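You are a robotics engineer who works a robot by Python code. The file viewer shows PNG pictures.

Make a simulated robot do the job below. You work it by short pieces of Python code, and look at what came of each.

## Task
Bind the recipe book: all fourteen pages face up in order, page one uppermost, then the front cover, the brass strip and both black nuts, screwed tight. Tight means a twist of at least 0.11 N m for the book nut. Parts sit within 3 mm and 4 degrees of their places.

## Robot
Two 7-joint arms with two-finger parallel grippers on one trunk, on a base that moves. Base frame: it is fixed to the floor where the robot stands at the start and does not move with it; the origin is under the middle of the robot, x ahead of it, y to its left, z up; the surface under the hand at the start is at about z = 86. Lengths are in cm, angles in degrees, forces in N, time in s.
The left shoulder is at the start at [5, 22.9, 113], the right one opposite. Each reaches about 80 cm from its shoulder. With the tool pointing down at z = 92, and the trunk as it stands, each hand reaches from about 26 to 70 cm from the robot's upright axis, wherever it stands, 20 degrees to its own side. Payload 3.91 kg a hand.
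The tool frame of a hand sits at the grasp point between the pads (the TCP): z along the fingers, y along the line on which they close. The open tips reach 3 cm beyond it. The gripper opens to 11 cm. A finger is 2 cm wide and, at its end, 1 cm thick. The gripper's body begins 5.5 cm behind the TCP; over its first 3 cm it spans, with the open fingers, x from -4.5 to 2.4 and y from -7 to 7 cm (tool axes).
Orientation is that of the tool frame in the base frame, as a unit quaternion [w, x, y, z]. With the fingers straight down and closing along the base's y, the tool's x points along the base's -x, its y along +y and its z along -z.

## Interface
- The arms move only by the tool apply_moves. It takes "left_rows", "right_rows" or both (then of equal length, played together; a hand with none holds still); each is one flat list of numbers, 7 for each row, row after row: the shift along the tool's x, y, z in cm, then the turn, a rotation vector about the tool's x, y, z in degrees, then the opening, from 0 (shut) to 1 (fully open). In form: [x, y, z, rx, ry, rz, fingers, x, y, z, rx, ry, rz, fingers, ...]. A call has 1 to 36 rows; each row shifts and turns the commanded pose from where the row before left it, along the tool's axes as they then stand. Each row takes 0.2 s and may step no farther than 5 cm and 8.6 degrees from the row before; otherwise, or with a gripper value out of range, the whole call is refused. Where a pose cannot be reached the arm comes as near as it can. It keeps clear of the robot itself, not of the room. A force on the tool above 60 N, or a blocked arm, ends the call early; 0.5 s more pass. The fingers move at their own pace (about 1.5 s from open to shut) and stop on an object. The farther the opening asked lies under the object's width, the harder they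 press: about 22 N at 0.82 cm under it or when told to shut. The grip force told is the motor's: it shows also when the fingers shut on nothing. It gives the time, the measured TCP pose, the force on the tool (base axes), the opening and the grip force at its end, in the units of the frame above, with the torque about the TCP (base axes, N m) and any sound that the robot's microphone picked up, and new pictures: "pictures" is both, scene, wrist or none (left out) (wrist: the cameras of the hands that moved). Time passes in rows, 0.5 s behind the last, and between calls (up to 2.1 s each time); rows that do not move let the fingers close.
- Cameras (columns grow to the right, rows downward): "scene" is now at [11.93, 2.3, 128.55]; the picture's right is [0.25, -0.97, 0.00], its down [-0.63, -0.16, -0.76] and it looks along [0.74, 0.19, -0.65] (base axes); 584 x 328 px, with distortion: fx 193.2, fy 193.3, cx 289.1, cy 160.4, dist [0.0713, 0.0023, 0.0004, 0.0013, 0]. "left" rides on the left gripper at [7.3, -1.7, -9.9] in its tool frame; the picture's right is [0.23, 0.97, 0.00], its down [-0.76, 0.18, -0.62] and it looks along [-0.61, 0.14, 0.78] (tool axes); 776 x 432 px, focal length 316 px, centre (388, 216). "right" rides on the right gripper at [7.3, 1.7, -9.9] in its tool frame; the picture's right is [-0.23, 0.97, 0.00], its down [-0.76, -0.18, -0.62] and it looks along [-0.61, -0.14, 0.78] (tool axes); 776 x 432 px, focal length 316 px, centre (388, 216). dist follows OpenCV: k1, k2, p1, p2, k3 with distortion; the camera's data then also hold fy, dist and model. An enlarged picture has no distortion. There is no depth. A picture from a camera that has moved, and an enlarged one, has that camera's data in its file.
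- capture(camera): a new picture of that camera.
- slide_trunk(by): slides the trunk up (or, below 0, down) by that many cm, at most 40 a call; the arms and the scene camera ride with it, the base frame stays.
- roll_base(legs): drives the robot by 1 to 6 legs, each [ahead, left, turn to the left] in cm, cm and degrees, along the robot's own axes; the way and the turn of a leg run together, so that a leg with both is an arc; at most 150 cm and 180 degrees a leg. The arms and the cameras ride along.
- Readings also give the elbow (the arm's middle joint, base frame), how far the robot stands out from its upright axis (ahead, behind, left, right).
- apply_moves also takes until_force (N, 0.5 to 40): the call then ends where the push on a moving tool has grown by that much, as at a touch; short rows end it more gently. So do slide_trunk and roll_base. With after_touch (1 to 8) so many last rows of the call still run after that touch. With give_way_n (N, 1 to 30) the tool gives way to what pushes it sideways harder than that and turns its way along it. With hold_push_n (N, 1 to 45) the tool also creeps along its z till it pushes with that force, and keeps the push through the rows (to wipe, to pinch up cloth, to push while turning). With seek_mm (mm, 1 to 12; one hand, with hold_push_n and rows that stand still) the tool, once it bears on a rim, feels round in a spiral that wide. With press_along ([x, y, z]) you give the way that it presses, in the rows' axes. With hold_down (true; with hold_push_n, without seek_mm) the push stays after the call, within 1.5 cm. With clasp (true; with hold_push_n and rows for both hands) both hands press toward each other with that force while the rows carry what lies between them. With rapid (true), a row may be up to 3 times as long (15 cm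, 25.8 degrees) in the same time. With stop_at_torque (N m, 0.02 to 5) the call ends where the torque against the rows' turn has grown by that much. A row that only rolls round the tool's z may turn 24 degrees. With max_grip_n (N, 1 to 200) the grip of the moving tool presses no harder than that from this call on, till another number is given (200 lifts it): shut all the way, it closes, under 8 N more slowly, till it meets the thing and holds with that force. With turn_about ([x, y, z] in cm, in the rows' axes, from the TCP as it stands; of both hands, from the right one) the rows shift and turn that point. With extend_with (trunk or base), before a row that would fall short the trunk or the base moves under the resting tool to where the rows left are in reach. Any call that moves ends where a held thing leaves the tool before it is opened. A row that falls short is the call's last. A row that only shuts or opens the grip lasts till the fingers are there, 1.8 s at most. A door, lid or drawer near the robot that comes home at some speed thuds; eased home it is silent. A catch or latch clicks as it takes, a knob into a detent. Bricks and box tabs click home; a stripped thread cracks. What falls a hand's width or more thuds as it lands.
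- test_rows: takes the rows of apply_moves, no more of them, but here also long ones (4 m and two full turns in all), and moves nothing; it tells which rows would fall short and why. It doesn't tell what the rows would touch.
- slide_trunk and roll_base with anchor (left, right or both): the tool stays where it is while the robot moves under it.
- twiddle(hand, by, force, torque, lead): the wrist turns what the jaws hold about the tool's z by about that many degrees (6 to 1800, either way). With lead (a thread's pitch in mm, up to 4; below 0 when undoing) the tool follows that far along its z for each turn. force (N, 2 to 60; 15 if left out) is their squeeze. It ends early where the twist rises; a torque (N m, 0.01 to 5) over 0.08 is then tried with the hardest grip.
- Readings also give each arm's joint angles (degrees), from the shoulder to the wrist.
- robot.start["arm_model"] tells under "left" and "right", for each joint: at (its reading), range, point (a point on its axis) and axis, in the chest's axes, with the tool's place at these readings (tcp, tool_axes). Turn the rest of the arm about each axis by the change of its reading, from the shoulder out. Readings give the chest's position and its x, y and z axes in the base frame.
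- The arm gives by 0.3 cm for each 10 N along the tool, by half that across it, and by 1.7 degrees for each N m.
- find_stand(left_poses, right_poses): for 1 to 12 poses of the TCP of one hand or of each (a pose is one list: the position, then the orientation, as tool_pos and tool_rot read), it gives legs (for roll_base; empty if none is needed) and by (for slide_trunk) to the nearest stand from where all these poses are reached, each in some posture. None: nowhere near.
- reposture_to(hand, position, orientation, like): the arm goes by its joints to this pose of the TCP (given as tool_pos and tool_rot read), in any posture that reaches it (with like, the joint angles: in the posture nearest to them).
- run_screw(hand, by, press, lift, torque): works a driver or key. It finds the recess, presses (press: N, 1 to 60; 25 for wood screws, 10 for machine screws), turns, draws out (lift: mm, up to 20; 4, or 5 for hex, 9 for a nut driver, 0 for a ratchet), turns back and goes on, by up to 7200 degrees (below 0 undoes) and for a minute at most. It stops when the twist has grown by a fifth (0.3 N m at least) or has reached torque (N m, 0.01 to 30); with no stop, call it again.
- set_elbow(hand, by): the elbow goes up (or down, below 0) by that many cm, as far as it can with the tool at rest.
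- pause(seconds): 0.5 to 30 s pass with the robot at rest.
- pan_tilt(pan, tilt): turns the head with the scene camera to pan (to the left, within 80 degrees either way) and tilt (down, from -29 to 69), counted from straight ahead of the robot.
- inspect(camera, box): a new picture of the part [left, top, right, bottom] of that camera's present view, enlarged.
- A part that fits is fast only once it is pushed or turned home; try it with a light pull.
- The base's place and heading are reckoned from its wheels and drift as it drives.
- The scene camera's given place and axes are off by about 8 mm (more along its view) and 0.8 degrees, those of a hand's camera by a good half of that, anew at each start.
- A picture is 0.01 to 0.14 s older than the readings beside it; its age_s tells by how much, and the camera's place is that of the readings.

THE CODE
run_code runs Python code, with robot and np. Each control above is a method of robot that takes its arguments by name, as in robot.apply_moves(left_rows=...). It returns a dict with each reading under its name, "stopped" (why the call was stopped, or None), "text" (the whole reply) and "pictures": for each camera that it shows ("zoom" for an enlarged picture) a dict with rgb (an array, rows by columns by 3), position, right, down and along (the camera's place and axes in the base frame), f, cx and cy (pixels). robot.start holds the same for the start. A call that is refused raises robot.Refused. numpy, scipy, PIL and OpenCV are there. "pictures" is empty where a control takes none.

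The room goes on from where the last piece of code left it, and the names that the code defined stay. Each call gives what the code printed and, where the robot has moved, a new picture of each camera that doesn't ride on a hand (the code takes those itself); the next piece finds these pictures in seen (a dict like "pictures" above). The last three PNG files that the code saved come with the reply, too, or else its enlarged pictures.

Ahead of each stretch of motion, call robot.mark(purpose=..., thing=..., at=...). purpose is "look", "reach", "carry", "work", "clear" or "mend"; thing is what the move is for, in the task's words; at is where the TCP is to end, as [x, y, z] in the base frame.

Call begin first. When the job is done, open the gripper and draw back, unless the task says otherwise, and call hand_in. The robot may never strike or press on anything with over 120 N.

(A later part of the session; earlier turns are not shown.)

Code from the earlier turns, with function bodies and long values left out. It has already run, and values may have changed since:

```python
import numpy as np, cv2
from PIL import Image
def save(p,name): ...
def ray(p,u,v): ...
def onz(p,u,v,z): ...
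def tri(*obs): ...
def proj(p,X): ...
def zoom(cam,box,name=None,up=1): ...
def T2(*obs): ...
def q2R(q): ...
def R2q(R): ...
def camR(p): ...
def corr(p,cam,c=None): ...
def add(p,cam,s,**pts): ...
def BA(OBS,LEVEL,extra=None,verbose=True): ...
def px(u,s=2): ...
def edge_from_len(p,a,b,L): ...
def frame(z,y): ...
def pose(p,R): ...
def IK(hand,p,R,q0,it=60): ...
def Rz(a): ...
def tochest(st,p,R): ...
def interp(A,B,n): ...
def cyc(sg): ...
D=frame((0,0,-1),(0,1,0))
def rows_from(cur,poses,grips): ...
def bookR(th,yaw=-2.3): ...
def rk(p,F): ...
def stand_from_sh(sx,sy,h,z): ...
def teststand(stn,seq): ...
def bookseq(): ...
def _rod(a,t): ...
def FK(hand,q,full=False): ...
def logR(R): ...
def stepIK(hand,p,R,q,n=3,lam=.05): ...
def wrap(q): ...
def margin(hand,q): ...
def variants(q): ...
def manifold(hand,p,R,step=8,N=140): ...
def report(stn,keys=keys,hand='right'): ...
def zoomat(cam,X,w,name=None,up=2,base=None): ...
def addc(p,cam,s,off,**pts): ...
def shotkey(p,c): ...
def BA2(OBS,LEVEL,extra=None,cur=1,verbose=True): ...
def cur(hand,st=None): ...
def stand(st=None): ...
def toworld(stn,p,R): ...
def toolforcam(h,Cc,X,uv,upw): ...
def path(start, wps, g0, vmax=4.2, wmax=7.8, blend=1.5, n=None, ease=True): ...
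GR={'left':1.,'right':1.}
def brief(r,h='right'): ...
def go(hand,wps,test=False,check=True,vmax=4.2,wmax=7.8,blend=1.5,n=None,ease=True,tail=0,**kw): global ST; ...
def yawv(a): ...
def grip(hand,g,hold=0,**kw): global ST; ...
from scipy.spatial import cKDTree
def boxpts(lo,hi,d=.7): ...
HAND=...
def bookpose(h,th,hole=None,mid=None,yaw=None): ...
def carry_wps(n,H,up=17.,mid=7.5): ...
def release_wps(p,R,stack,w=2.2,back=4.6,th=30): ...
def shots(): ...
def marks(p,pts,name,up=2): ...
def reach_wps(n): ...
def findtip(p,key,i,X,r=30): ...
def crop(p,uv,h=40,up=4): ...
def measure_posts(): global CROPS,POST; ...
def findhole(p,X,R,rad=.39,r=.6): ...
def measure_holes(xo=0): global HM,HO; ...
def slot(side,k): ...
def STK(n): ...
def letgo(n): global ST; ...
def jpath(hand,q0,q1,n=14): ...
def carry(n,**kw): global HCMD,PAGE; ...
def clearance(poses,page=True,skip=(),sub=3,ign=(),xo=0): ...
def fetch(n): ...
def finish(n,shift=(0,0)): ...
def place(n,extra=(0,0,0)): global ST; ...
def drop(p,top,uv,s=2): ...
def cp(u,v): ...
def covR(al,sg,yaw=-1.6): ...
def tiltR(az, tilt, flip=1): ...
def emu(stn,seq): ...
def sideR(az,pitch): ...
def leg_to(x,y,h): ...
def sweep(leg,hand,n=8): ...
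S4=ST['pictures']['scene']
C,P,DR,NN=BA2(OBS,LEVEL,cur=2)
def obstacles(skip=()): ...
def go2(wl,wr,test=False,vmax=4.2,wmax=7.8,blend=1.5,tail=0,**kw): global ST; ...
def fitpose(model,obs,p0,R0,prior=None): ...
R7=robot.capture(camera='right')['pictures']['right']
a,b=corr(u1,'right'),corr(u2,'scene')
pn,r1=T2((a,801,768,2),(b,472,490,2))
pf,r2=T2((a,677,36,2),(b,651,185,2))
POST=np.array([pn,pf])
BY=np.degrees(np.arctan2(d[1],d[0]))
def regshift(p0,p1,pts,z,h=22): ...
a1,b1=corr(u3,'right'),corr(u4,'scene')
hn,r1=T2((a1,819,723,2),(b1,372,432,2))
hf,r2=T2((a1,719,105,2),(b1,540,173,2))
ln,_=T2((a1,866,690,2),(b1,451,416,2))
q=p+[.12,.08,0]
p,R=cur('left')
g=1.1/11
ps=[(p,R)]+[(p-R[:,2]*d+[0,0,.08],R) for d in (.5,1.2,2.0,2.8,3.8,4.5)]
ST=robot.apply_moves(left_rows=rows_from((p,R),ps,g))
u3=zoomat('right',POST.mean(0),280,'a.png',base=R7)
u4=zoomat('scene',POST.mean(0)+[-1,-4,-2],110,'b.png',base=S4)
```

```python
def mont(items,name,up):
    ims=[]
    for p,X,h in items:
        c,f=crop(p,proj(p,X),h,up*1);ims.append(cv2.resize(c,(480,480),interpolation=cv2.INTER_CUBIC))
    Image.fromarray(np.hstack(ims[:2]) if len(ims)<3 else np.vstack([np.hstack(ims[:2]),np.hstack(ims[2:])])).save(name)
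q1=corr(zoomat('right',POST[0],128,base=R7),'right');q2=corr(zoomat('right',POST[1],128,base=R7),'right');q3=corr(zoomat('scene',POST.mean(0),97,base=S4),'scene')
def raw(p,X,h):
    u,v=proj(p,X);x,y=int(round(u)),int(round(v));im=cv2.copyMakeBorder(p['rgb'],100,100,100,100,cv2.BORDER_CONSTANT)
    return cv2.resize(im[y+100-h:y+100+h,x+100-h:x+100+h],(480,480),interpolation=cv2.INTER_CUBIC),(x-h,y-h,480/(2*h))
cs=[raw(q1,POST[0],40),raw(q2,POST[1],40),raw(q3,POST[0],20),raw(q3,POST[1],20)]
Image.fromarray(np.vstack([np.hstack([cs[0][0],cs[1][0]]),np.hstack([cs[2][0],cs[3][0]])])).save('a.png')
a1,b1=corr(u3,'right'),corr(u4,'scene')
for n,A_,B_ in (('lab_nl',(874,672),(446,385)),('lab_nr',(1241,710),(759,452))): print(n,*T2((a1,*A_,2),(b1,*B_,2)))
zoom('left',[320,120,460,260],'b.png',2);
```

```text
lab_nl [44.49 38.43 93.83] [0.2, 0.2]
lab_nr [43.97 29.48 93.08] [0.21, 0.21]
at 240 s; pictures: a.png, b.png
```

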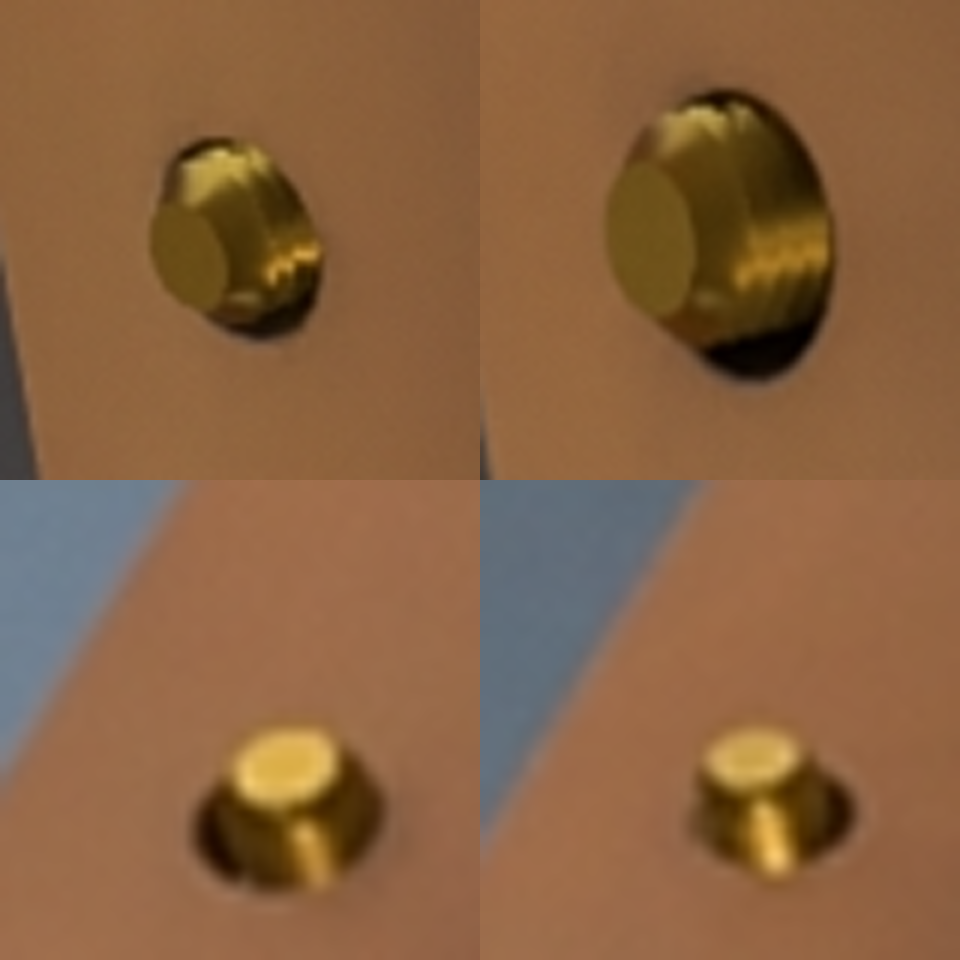

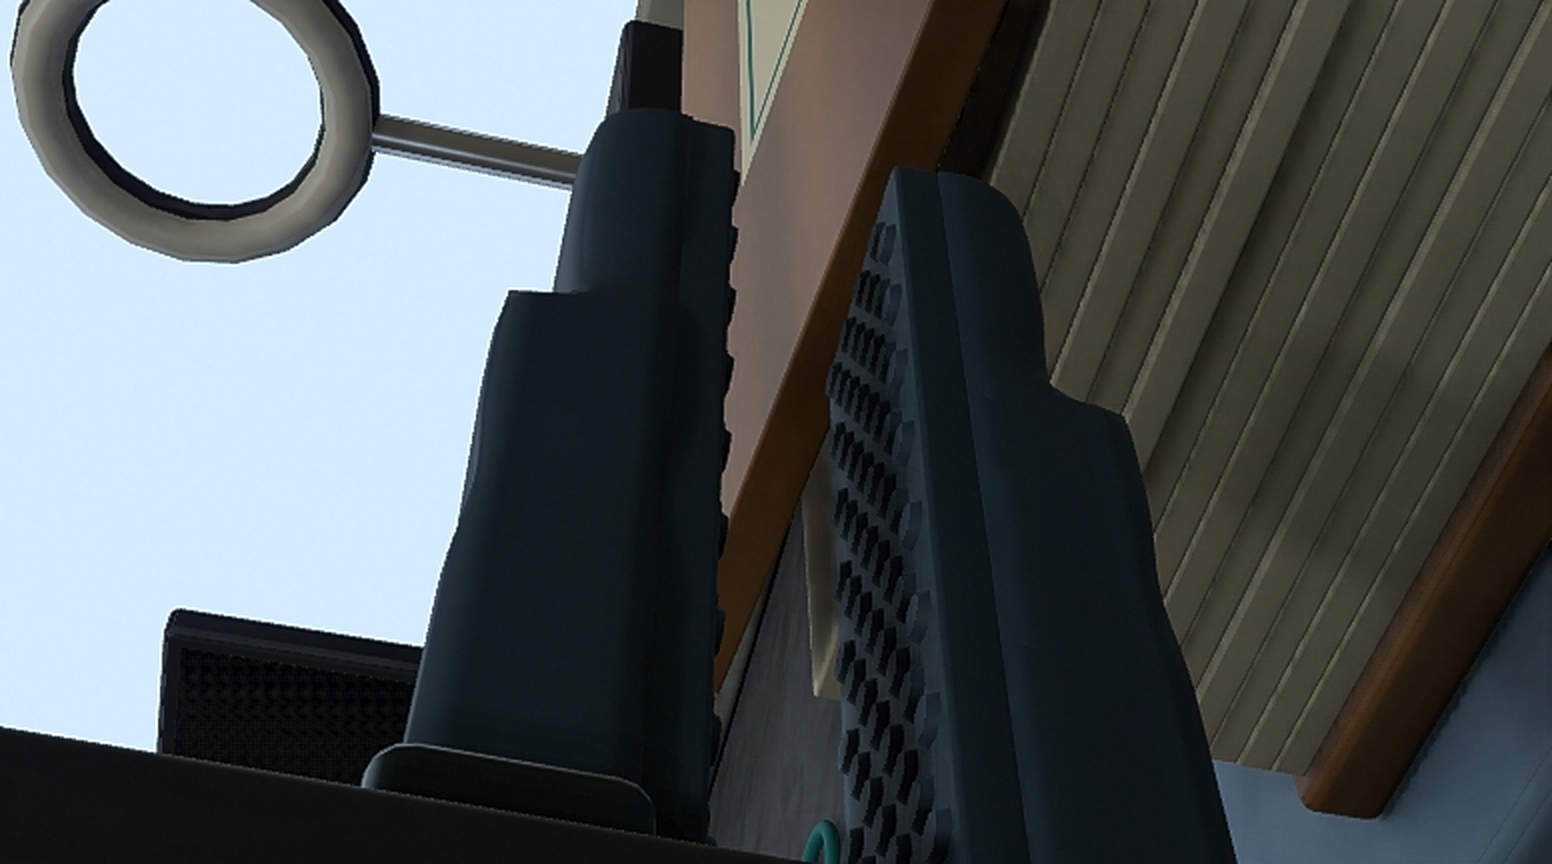

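```python
p,R=cur('left');f=yawv(BY)
robot.mark(purpose='mend',thing='front cover',at=list(map(float,p+f*2.4)))
ps=[(p+f*d+[0,0,.1],R) for d in (.8,1.5,1.75)]+[(p+f*(1.75+k*.07)+[0,0,.1-k*.035],R) for k in range(1,11)]
ST=robot.apply_moves(left_rows=rows_from((p,R),ps,GR['left']),until_force=2.5);brief(ST,'left')
u3=zoomat('right',POST.mean(0),280,'a.png',base=R7)
u4=zoomat('scene',POST.mean(0)+[-1,-4,-2],110,'b.png',base=S4)
u5=zoom('left',[240,0,560,300],'c.png',1)
```

```text
left t 242.0 pos [35.84, 35.57, 94.35] F [-0.1, -0.4, 0.3] T [0.03, -0.04, 0.0] w 1.04 ff 0.1 q [-16.  20. -25. 125. -46. -22. 146.] cz 120.06 stopped stopped in row 9 (left hand): the force on the tool changed by as much as was asked; the commanded pose now lies on the row's line, as far along as the tool got
   > left joints allow a turn about the tool's z of: [360.0, -90.0]
   > stopped in row 9 (left hand): the force on the tool changed by as much as was asked; the commanded pose now lies on the row's line, as far along as the tool got
at 242 s; pictures: scene, a.png, b.png, c.png
```

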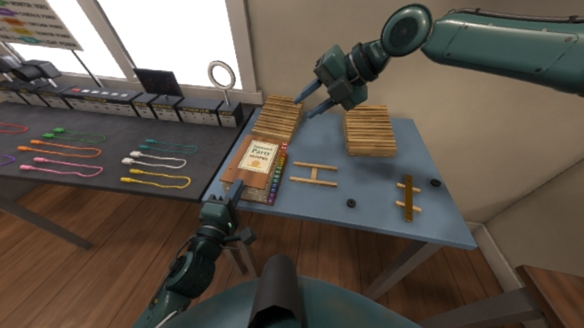

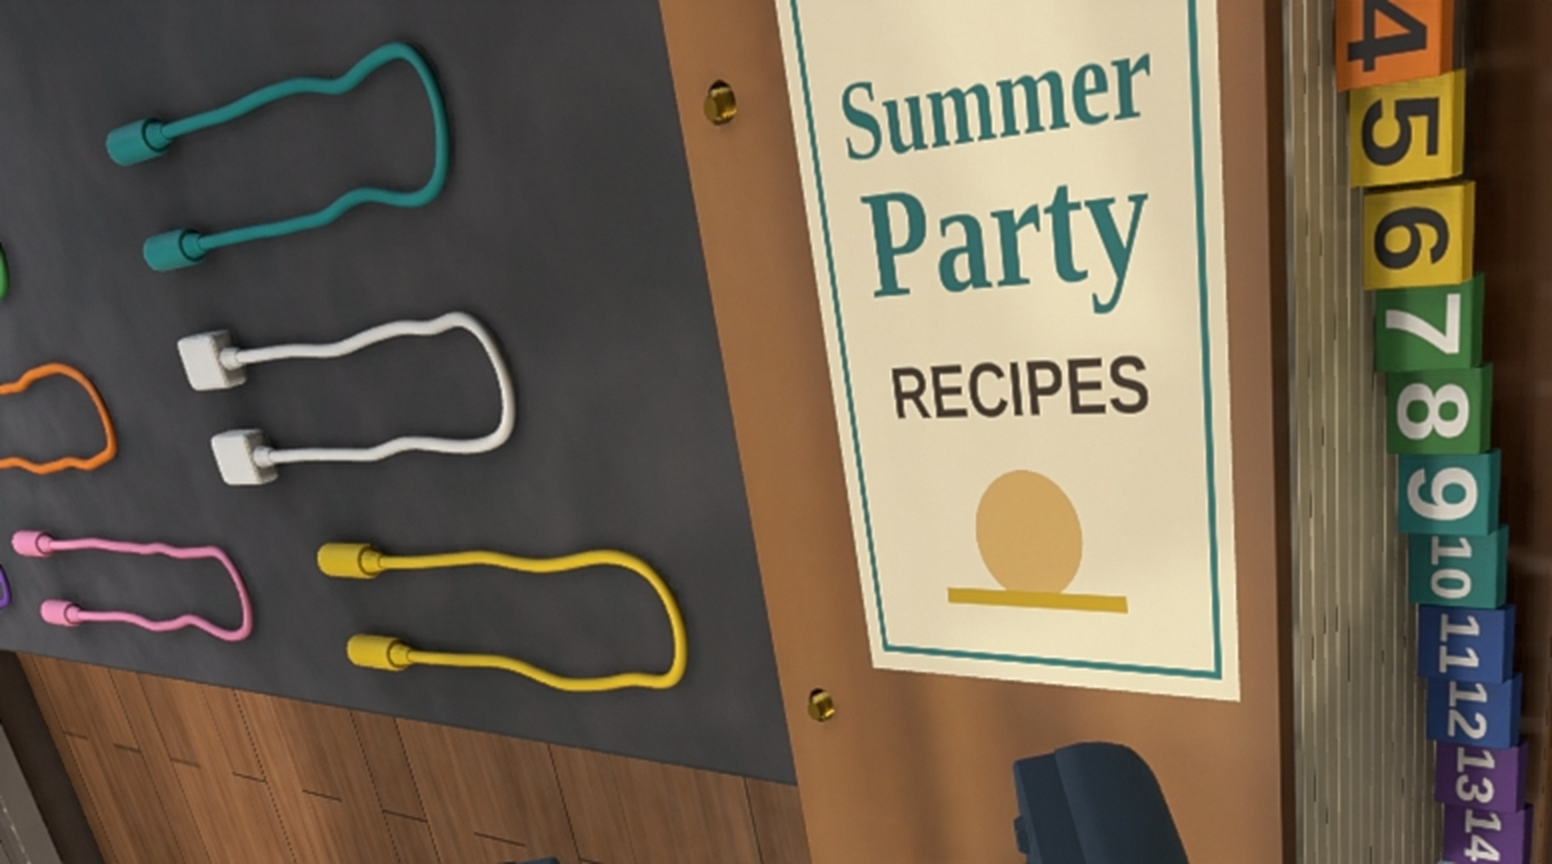

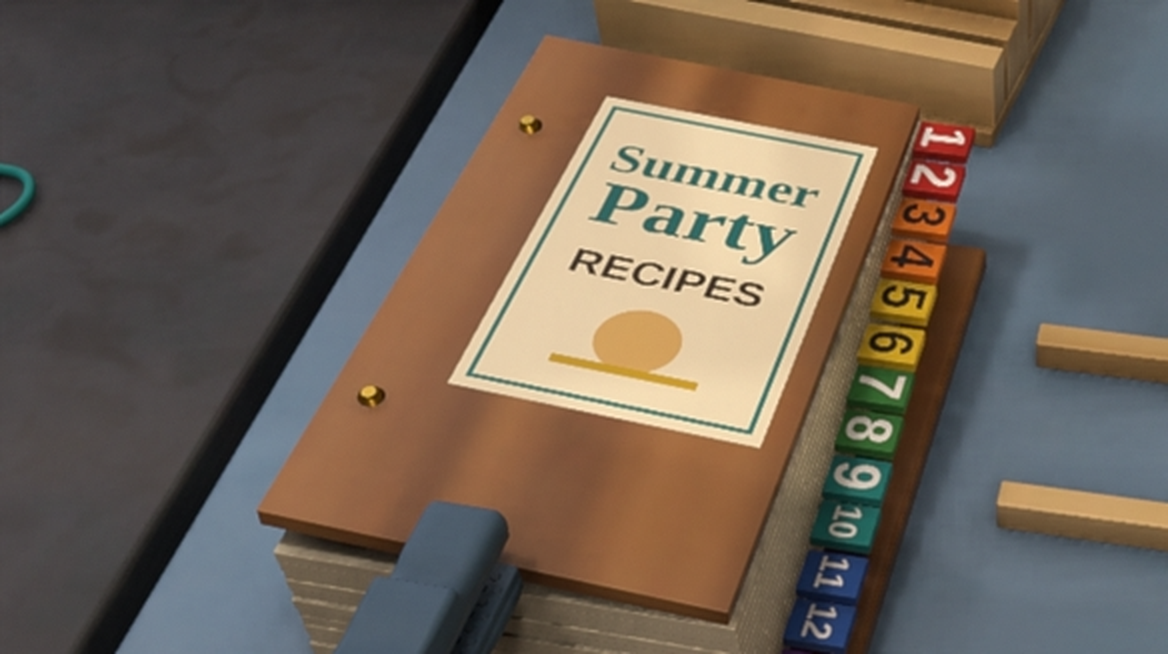

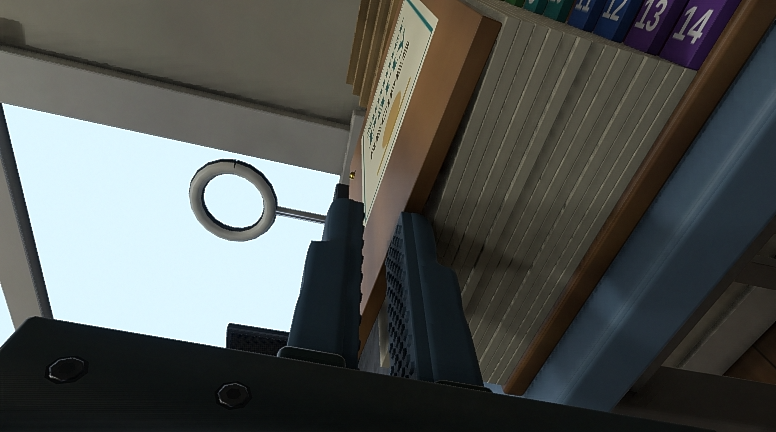

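```python
q1=corr(zoomat('right',POST[0],128,base=R7),'right');q2=corr(zoomat('right',POST[1],128,base=R7),'right');q3=corr(zoomat('scene',POST.mean(0),97,base=S4),'scene')
cs=[raw(q1,POST[0],30),raw(q2,POST[1],30),raw(q3,POST[0],15),raw(q3,POST[1],15)]
Image.fromarray(np.vstack([np.hstack([cs[0][0],cs[1][0]]),np.hstack([cs[2][0],cs[3][0]])])).save('a.png')
print([c[1] for c in cs])
```

```text
[(360, 187, 8.0), (359, 102, 8.0), (226, 230, 16.0), (317, 75, 16.0)]
at 242 s; pictures: a.png
```

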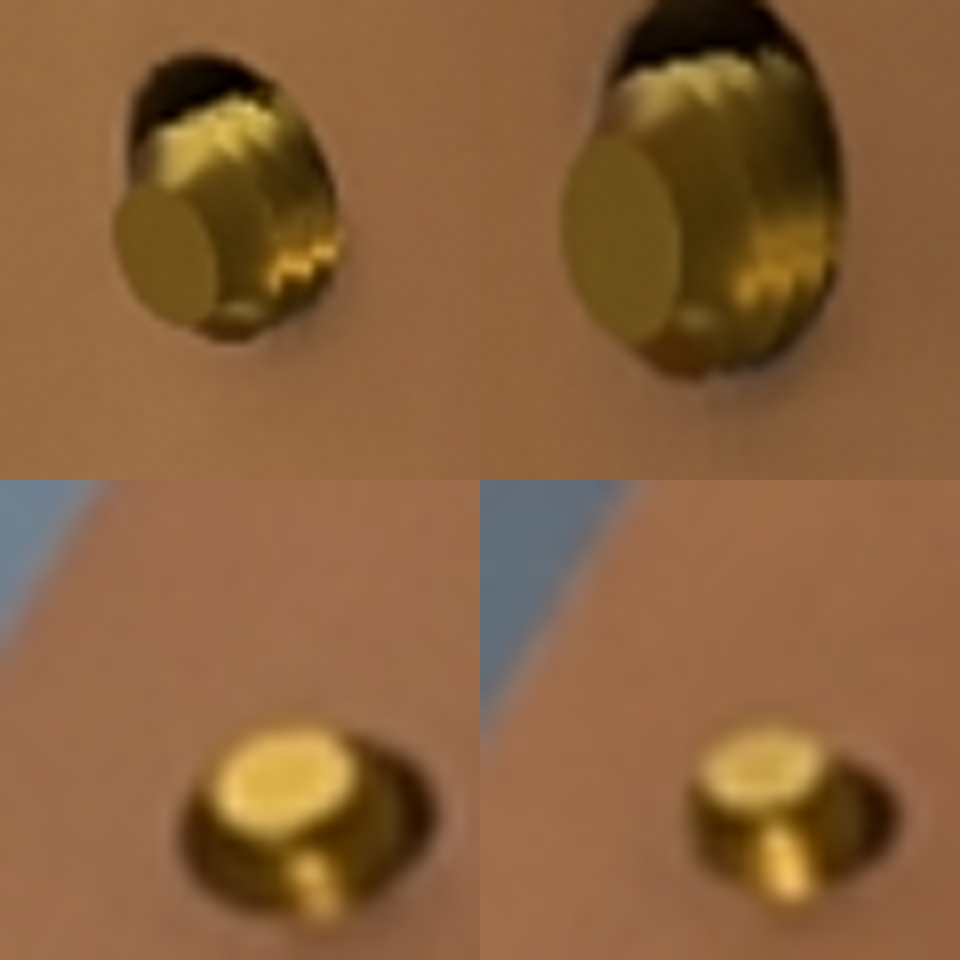

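```python
def rp(c,u,v): x,y,s=c[1];return (x+(u+.5)/s-.5,y+(v+.5)/s-.5)
for pa,ca,cb,t1,t2,h1,h2 in ((q1,cs[0],cs[2],(166,255),(285,302),(234,195),(310,348)),(q2,cs[1],cs[3],(140,238),(282,290),(245,180),(315,340))):
    t,r=tri((pa,*rp(ca,*t1)),(q3,*rp(cb,*t2)));h,r2=tri((pa,*rp(ca,*h1)),(q3,*rp(cb,*h2)));print(t,r,h-t,r2)
```

```text
[43.61 40.26 94.21] [0.2, 0.2] [ 0.06  0.01 -0.28] [0.19, 0.19]
[55.55 39.69 94.24] [0.2, 0.2] [ 0.06 -0.05 -0.27] [0.19, 0.19]
at 242 s; pictures: none, as the robot has not moved
```

```python
p,R=cur('left');Rp=covR(50,-1,BY);mid=POST.mean(0);tp=np.array([mid[0],mid[1]-.5,97.3])-f*1.16
w=[(p+[-.8,.3,3.5],covR(10,-1,BY),.05),(tp+[-1.5,0,2.2],covR(45,-1,BY),0.),(tp,Rp,0.)]
ps=go('left',w,test=True,vmax=3)
FIN=np.vstack([boxpts((-1,-1.1,.2),(1,1.1,3)),boxpts((-1,-1.9,-5.5),(1,1.9,.2)),boxpts((-4.5,-5.8,-12),(2.4,5.8,-5.5))])
bk=cKDTree(boxpts((39,28,92),(60.2,41.4,94.1),.4));print([round(bk.query(x+FIN@y.T)[0].min(),1) for x,y in ps])
robot.mark(purpose='mend',thing='front cover',at=list(map(float,tp-[0,0,1.3])))
go('left',w,vmax=3)
p,R=cur('left');dn=R.T@[0,0,-1.]
ST=robot.apply_moves(left_rows=[0,0,0,0,0,0,0]*2,hold_push_n=8,seek_mm=2,press_along=list(map(float,dn)));brief(ST,'left')
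u3=zoomat('right',POST.mean(0),280,'a.png',base=R7)
u4=zoomat('scene',POST.mean(0)+[-1,-4,-2],110,'b.png',base=S4)
```

```text
8 every row is in reach
[np.float64(0.3), np.float64(1.6), np.float64(2.1), np.float64(2.2), np.float64(2.3), np.float64(2.1), np.float64(1.1), np.float64(0.2)]
left t 244.0 pos [48.48, 39.47, 97.4] F [-0.6, 0.3, -0.6] T [-0.01, -0.03, 0.02] w 0.03 ff 16.1 q [ 38.  26. -35. 106.  27. -84. 117.] cz 120.08 stopped None
   > left joints allow a turn about the tool's z of: [360.0, -90.0]
left t 248.1 pos [48.32, 39.56, 96.09] F [-1.5, 0.2, 2.8] T [0.02, -0.07, -0.02] w 0.03 ff 15.2 q [ 35.  26. -35. 106.  25. -81. 117.] cz 120.06 stopped stopped in row 2 (left hand): it sank and bears again, or is held from two sides; the commanded pose is now the measured one
   > left joints allow a turn about the tool's z of: [360.0, -90.0]
   > the left tool went since the first touch: [-0.16, 0.03, -0.93]
   > stopped in row 2 (left hand): it sank and bears again, or is held from two sides; the commanded pose is now the measured one
at 248 s; pictures: scene, a.png, b.png
```

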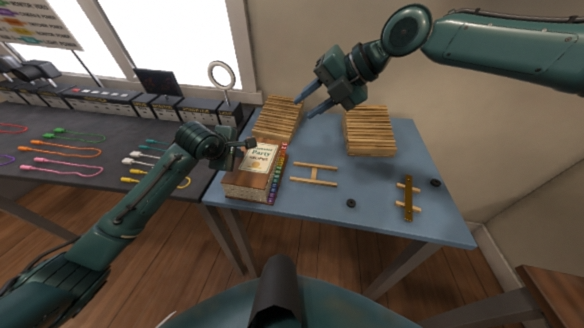

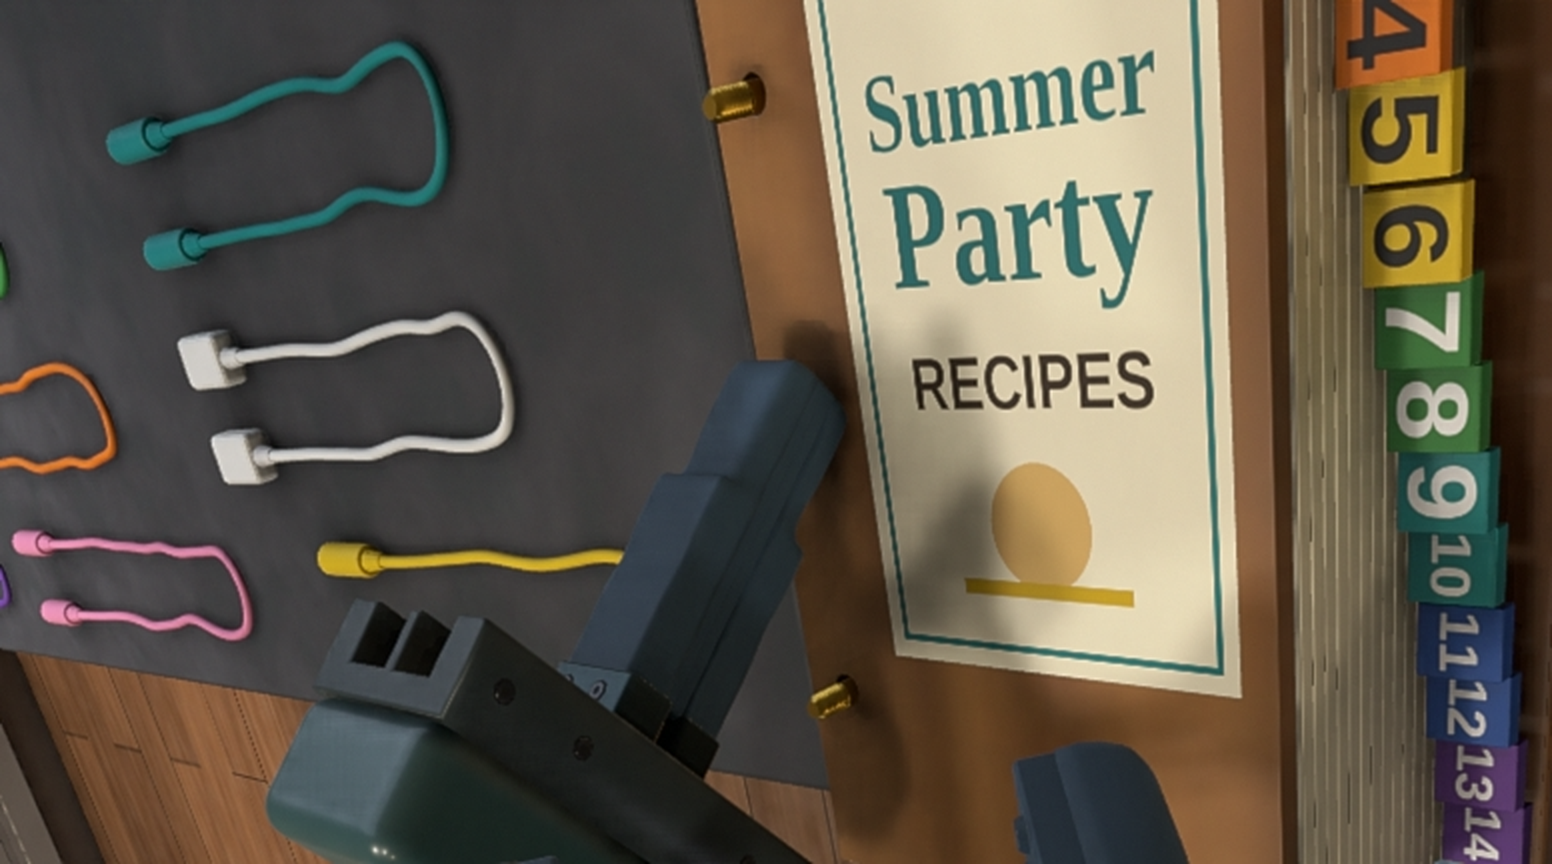

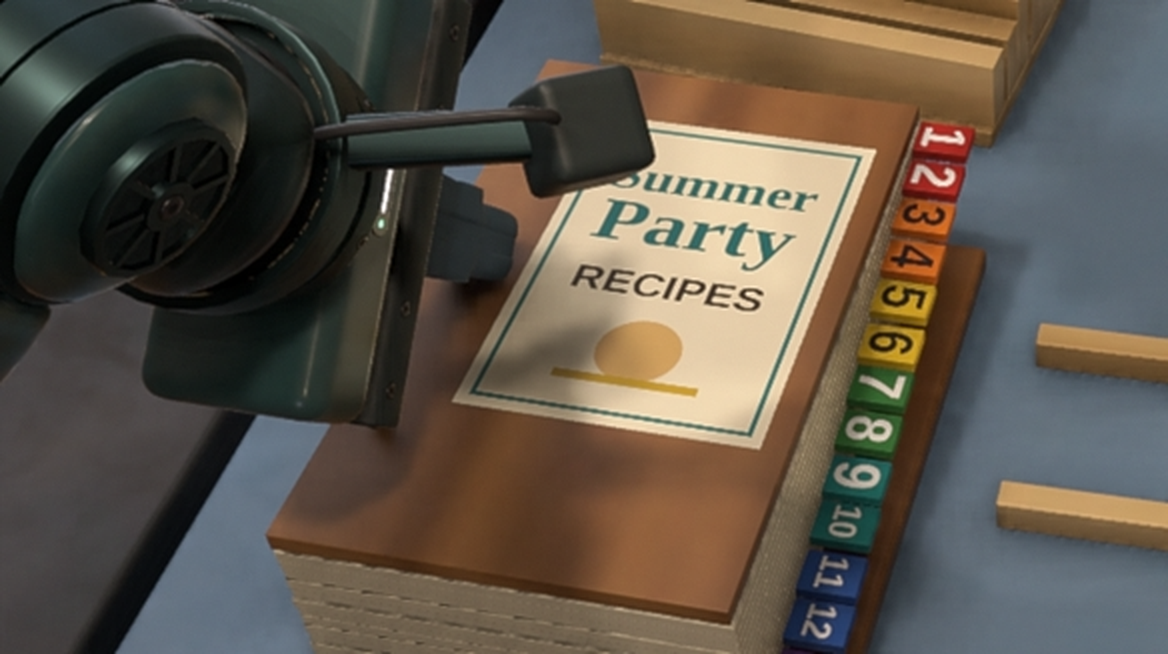

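```python
def downR(yaw): return Rz(yaw)@D     # fingers down, camera on the near side when yaw=0
SYAW=np.degrees(np.arctan2(*(P['shf']-P['shn'])[[1,0]]));smid=(P['shf']+P['shn'])/2;print(SYAW,smid)
LO3=toolforcam('left',np.array([44,66,111.]),(49.6,40,94.5),(388,90),np.array([0.1,-.6,1]));print(LO3)
for stn in [(2,22,30,120),(3,23,28,120),(4,21,32,120)]:
    seq=[((smid[0],smid[1],98),downR(SYAW)),((smid[0],smid[1],90),downR(SYAW)),((48,10,101),downR(-8)),((49.6,40,100),downR(-3)),((49.6,40,96.2),downR(-3)),((49.6,38,102),downR(-3)),((42.1,4.7,98),downR(20)),((42.1,4.7,89.4),downR(20)),((43.6,40.2,100),downR(40)),((43.6,40.2,96.6),downR(40)),((43.6,40.2,96.6),downR(-50)),((45,36,102),downR(-30)),((53.8,-20.5,89.4),downR(0)),((55.5,39.6,100),downR(40)),((55.5,39.6,96.6),downR(40)),((55.5,39.6,96.6),downR(-50))]
    print(stn,robot.test_rows(right_rows=rows_from(cur('right'),emu(stn,seq),.2))['text'][:170])
    p,R=cur('left');print('   L',robot.test_rows(left_rows=rows_from((p,R),[(p+[0,0,7],R)]+emu(stn,[LO3]),.2))['text'][:170])
```

```text
-14.622940949128807 [ 47.09 -11.36  87.17]
(array([ 44.71,  58.31, 101.28]), array([[ 0.03, -0.96,  0.26],
       [-0.27, -0.26, -0.93],
       [ 0.96, -0.04, -0.26]]))
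(2, 22, 30, 120) right hand would fall short: row 1, 2, 3, 4, 5, 6, 7, 8, 9, 10, 11, 12, 13, 14, 15, 16 (row 1: joint 6, 7 at its end (1 is at the shoulder); short by 35.8 cm and 97.0 deg
   L every row is in reach
(3, 23, 28, 120) right hand would fall short: row 1, 2, 3, 4, 5, 6, 7, 8, 9, 10, 11, 12, 13, 14, 15, 16 (row 1: joint 7 at its end (1 is at the shoulder); short by 36.0 cm and 100.0 degre
   L every row is in reach
(4, 21, 32, 120) right hand would fall short: row 1, 2, 3, 4, 5, 6, 7, 8, 9, 10, 11, 12, 13, 14, 15, 16 (row 1: joint 6, 7 at its end (1 is at the shoulder); short by 35.6 cm and 94.0 deg
   L every row is in reach
at 248 s; pictures: scene
```

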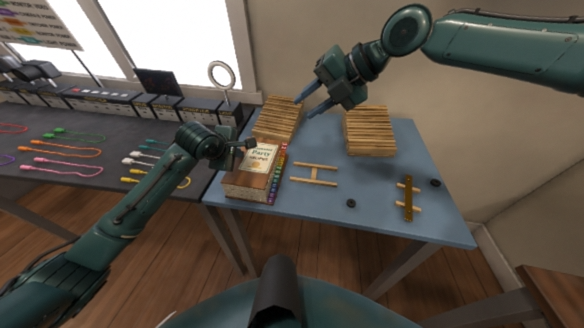

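```python
for stn in [(2,22,30,120),(3,23,28,120),(4,21,32,120)]:
    dR=lambda a:downR(180+a)
    seq=[((smid[0],smid[1],98),dR(SYAW)),((smid[0],smid[1],90),dR(SYAW)),((48,10,101),dR(-8)),((49.6,40,100),dR(-3)),((49.6,40,96.2),dR(-3)),((49.6,38,102),dR(-3)),((42.1,4.7,98),dR(0)),((42.1,4.7,89.4),dR(0)),((43.6,40.2,100),dR(0)),((43.6,40.2,96.6),dR(0)),((43.6,40.2,96.6),dR(-90)),((43.6,40.2,96.6),dR(-180)),((45,36,102),dR(-60)),((53.8,-20.5,89.4),dR(-30)),((55.5,39.6,100),dR(0)),((55.5,39.6,96.6),dR(0)),((55.5,39.6,96.6),dR(-90))]
    print(stn,robot.test_rows(right_rows=rows_from(cur('right'),emu(stn,seq),.2))['text'][:170])
report((2,22,30,120),{'strip':((47,-11.4,90),dR(SYAW)),'place':((49.6,40,96.2),dR(-3)),'n1':((42.1,4.7,89.4),dR(0)),'pn':((43.6,40.2,96.6),dR(0)),'pf':((55.5,39.6,96.6),dR(0))})
```

```text
(2, 22, 30, 120) every row is in reach
(3, 23, 28, 120) every row is in reach
(4, 21, 32, 120) right hand would fall short: row 7, 8 (row 7: joint 4 at its end (1 is at the shoulder); short by 3.5 cm and 0.0 degrees; another posture of the arm reaches the last pose
stand [  2  22  30 120]
   strip 35 [ 58. 112. -90. 117. -94.  58.  51.] [ 26. -25. 125.]
   place 39 [  97.   22. -108.   85.  -82.   75.   94.] [ 48.  11. 123.]
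   n1 50 [  -9.   97.  -23.  135. -109.   63.   79.] [ 35. -21. 122.]
   pn 38 [  96.   21. -105.   95.  -86.   77.  103.] [ 48.  11. 122.]
   pf 38 [  96.   21. -109.   72.  -79.   76.   79.] [ 48.  11. 123.]
at 248 s; pictures: scene
```

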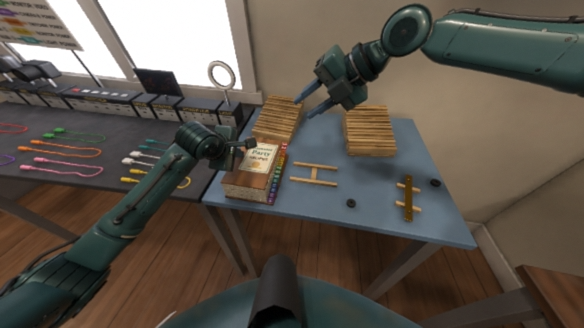

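```python
ST3=(1.5,22,29,stand()[3]);LPRE=emu(ST3,[LO3])[0];print(LPRE[0])
dR=lambda a:downR(180+a)
def obstacles(skip=()):
    O={}
    for s in 'LR':
        O['rack'+s]=np.vstack([slot(s,k)[0]+boxpts((-8,-1.5,9.6),(8,1.5,13.4))@slot(s,k)[1].T for k in range(7)])
    O['posts']=np.vstack([p-np.outer(np.linspace(0,1,3),[0,0,1]) for p in POST])
    O['stack']=boxpts((38.6,26.3,86.5),(60.2,41.4,93.2));O['table']=boxpts((36.6,-23,83),(66,48,86.05),1.)
    return O
p,R=cur('left');OS=3.2/11
wl=[(p+[0,0,4.5],R,0.),(LPRE[0],LPRE[1],.3)]
wr=[(np.array([smid[0],smid[1],98.]),dR(SYAW),OS),(np.array([smid[0],smid[1],93.]),dR(SYAW),OS)]
a,b=go2(wl,wr,test=True);print(clearance(a,page=False),clearance(b,page=False))
print(min(np.min(cKDTree(x[0]+HAND@x[1].T).query(y[0]+HAND@y[1].T)[0]) for x,y in zip(a,b)))
robot.mark(purpose='reach',thing='brass strip',at=[float(smid[0]),float(smid[1]),89.9])
go2(wl,wr,tail=1)
R8=robot.capture(camera='right')['pictures']['right'];Image.fromarray(R8['rgb']).resize((1552,864),Image.LANCZOS).save('a.png')
L6=robot.capture(camera='left')['pictures']['left']
t1=zoomat('left',smid+[0,0,2],200,'b.png',base=L6)
t2=zoomat('scene',smid+[0,0,2],100,'c.png',base=S4)
```

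```text
[ 48.75  36.25 101.28]
13 every row is in reach
{('hand', 'posts'): (2.8, 0.3), ('hand', 'stack'): (0.2, 0.3)} {('hand', 'table'): (4.0, 13.0)}
12.383032170563213
left t 251.5 pos [48.81, 36.0, 101.34] F [-0.1, -0.6, -0.2] T [-0.02, -0.03, 0.04] w 3.55 ff 0.0 q [  50.   11.   -9.   53.   92. -105.   96.] cz 120.01 stopped None
   > left joints allow a turn about the tool's z of: [260.0, -70.0]
   > right joints allow a turn about the tool's z of: [290.0, -50.0]
right t 251.5 pos [47.05, -11.45, 92.87] F [-0.2, 1.0, -0.1] T [0.02, 0.0, -0.02] w 3.26 ff 0.0 q [  95.   65. -111.  101.   89.  -73. -119.] cz 120.01 stopped None
   > left joints allow a turn about the tool's z of: [260.0, -70.0]
   > right joints allow a turn about the tool's z of: [290.0, -50.0]
at 252 s; pictures: scene, a.png, b.png, c.png
```

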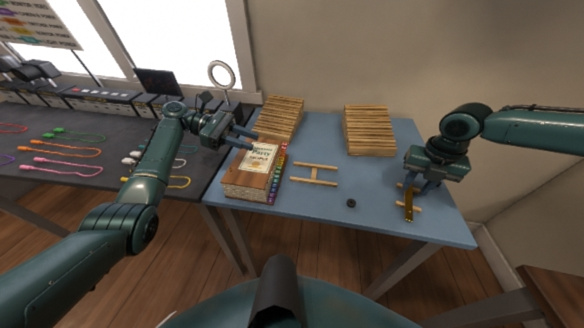

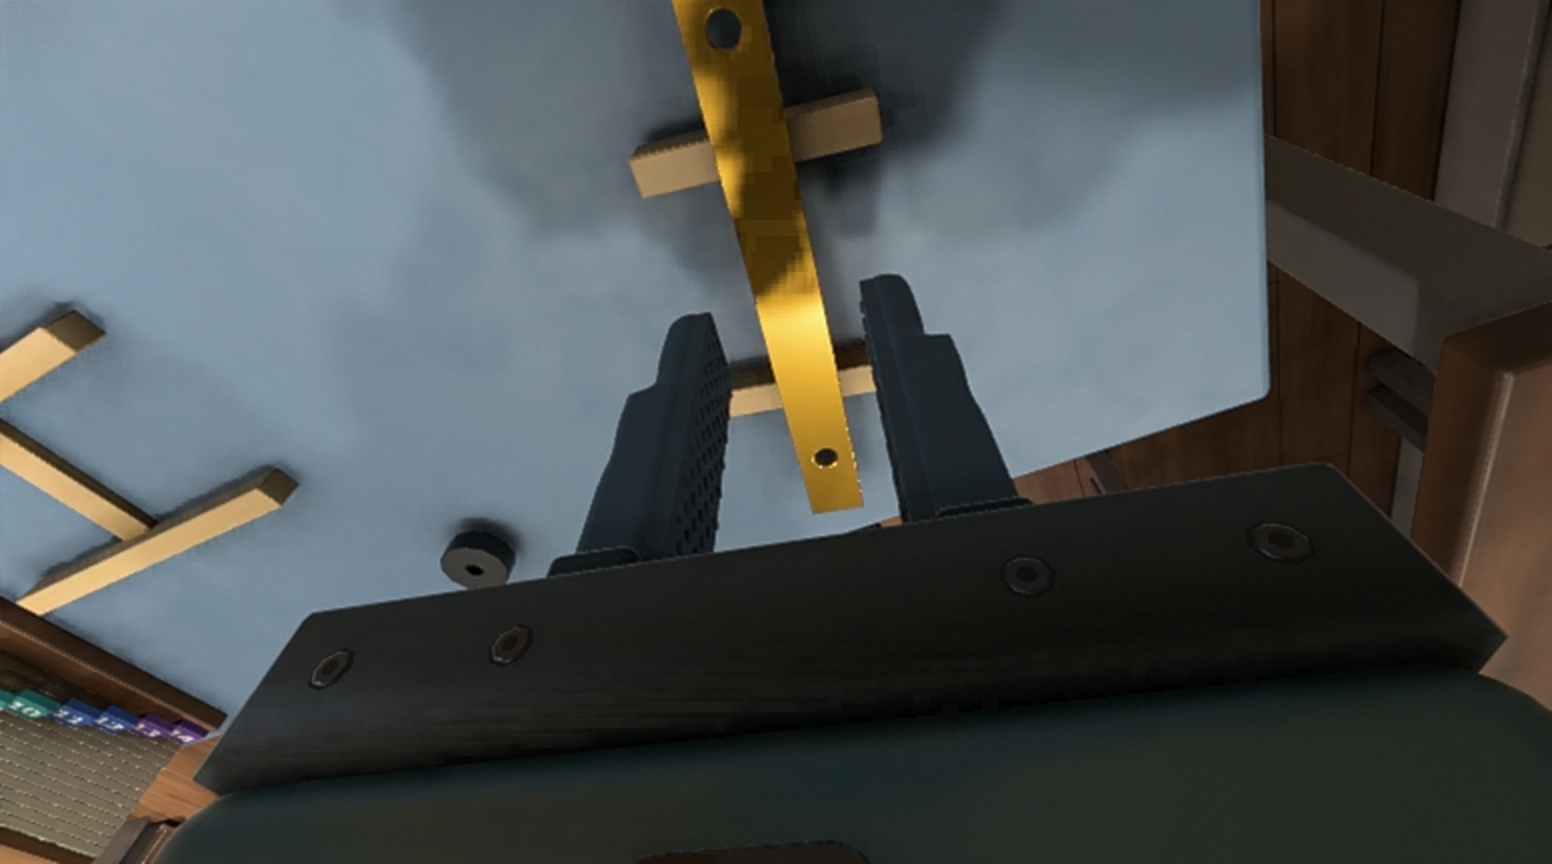

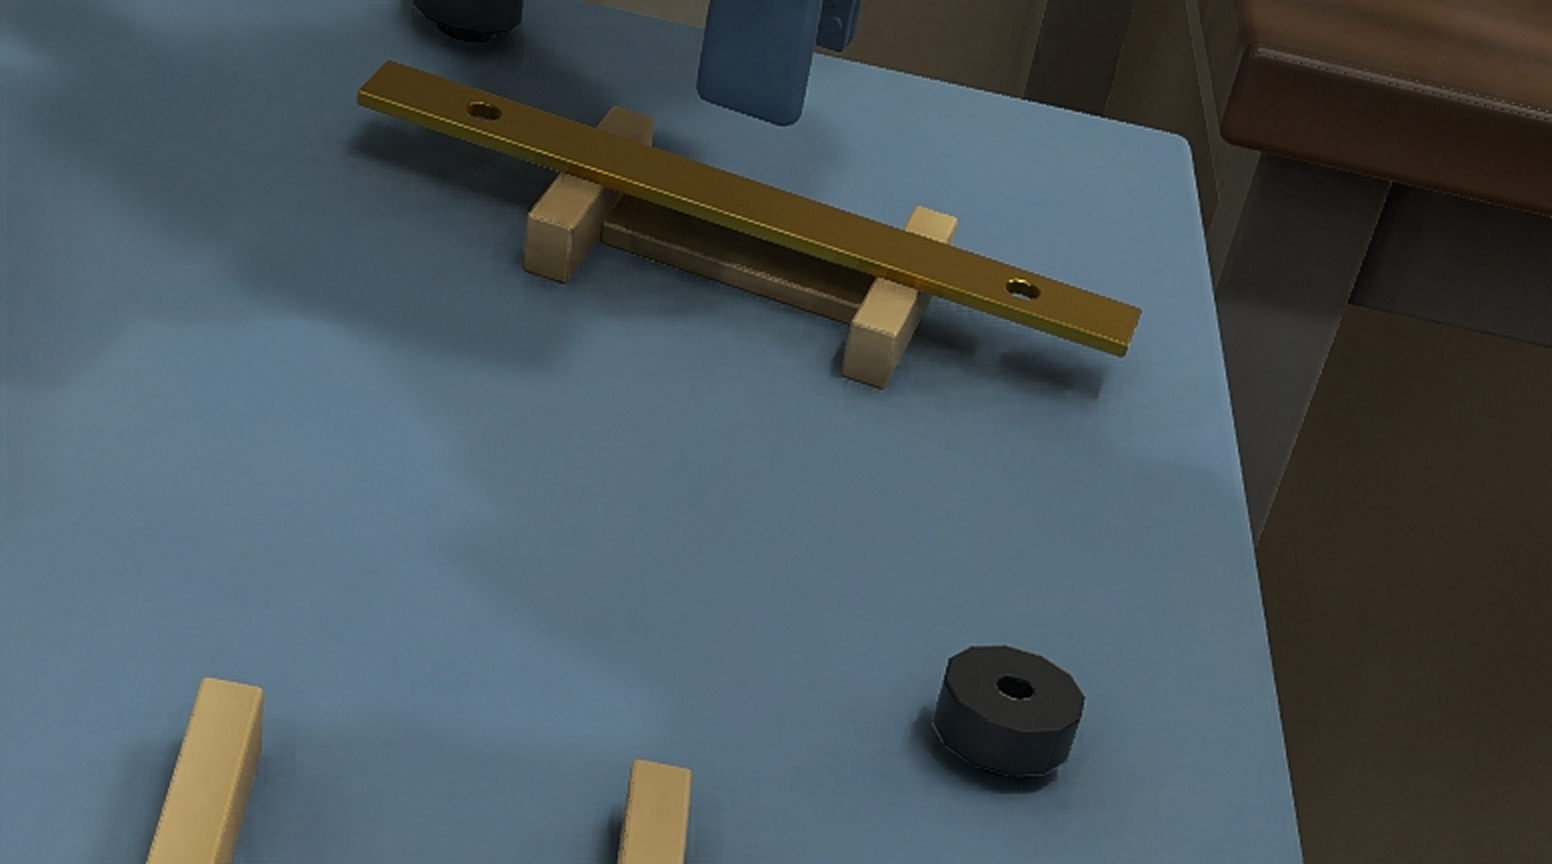

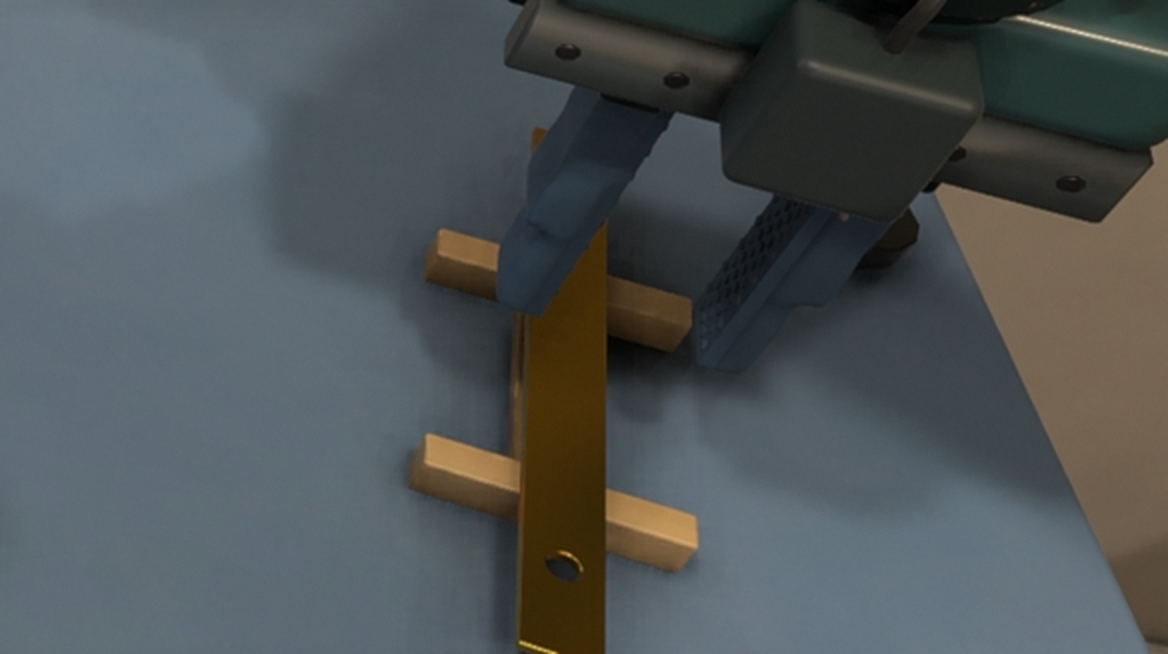

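```python
p,R=cur('right');c8=corr(R8,'right')
A,B=edge_from_len(c8,(723,29),(825,457),12.0);print(A,B,R.T@(A-p),R.T@(B-p))
ct=corr(t1,'left');cs_=corr(t2,'scene')
for n,uv,uv2 in (('far',(484,110),(723,29)),('near',(1023,289),(825,457))):
    x,r=T2((ct,*uv,2),(c8,*uv2,2));print(n,x,r,R.T@(x-p))
print('near hole left+scene',T2((ct,1023,289,2),(cs_,563,566,2)))
for x in [(1,-2.55,3),(-1,-2.55,3),(-1,1.63,3)]: print(x,proj(ct,p+R@np.array(x))*2,proj(cs_,p+R@np.array(x))*2)
for x in [(1,-1.63,3),(1,1.63,3)]: print(proj(c8,p+R@np.array(x))*2)
for uv in ((484,110),(1023,289)):
    o,d=ray(ct,px(uv[0]),px(uv[1]));o=R.T@(o-p);d=R.T@d;print(o+d*(-.05-o[1])/d[1])
for uv in ((702,99),(795,127)):
    o,d=ray(ct,px(uv[0]),px(uv[1]));o=R.T@(o-p);d=R.T@d;print(o+d*(-2.5-o[1])/d[1])
```

```text
[ 52.93 -12.61  87.29] [41.32 -9.57 87.29] [ 5.96 -0.33  5.6 ] [-6.04 -0.37  5.55]
far [ 52.94 -12.62  87.36] [0.01, 0.01] [ 5.97 -0.33  5.53]
near [41.36 -9.59 87.34] [0.01, 0.01] [-5.99 -0.37  5.51]
near hole left+scene (array([41.3 , -9.78, 87.21]), [0.05, 0.05])
(1, -2.55, 3) [699.24  91.81] [505.4  241.43]
(-1, -2.55, 3) [795.58 123.82] [502.95 301.57]
(-1, 1.63, 3) [846.11  48.07] [695.47 357.79]
[719.74 308.14]
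[862.39 278.15]
[ 6.07 -0.05  5.65]
[-5.96 -0.05  5.65]
[ 0.95 -2.5   3.12]
[-0.98 -2.5   3.07]
at 252 s; pictures: none, as the robot has not moved
```

```python
q=p+R@[0,-.28,2.95];Rq=R@Rz(.15)
go('right',[(q,Rq,OS)],vmax=1.2)
grip('right',0.)
t1=zoomat('left',smid+[0,0,1],140,'b.png',base=L6)
R9=robot.capture(camera='right')['pictures']['right'];save(R9,'a.png')
```

```text
right t 252.6 pos [47.28, -11.19, 90.04] F [-0.4, 0.2, -0.5] T [-0.02, -0.03, -0.01] w 3.26 ff 0.1 q [  91.   64. -111.   99.   87.  -70. -119.] cz 120.01 stopped None
   > right joints allow a turn about the tool's z of: [290.0, -50.0]
right t 253.4 pos [47.31, -11.18, 90.05] F [-0.5, -0.2, 0.6] T [0.02, 0.0, 0.0] w 1.72 ff 21.5 q [  91.   64. -111.   98.   88.  -70. -119.] cz 120.01 stopped None
   > right joints allow a turn about the tool's z of: [290.0, -50.0]
at 253 s; pictures: scene, b.png, a.png
```

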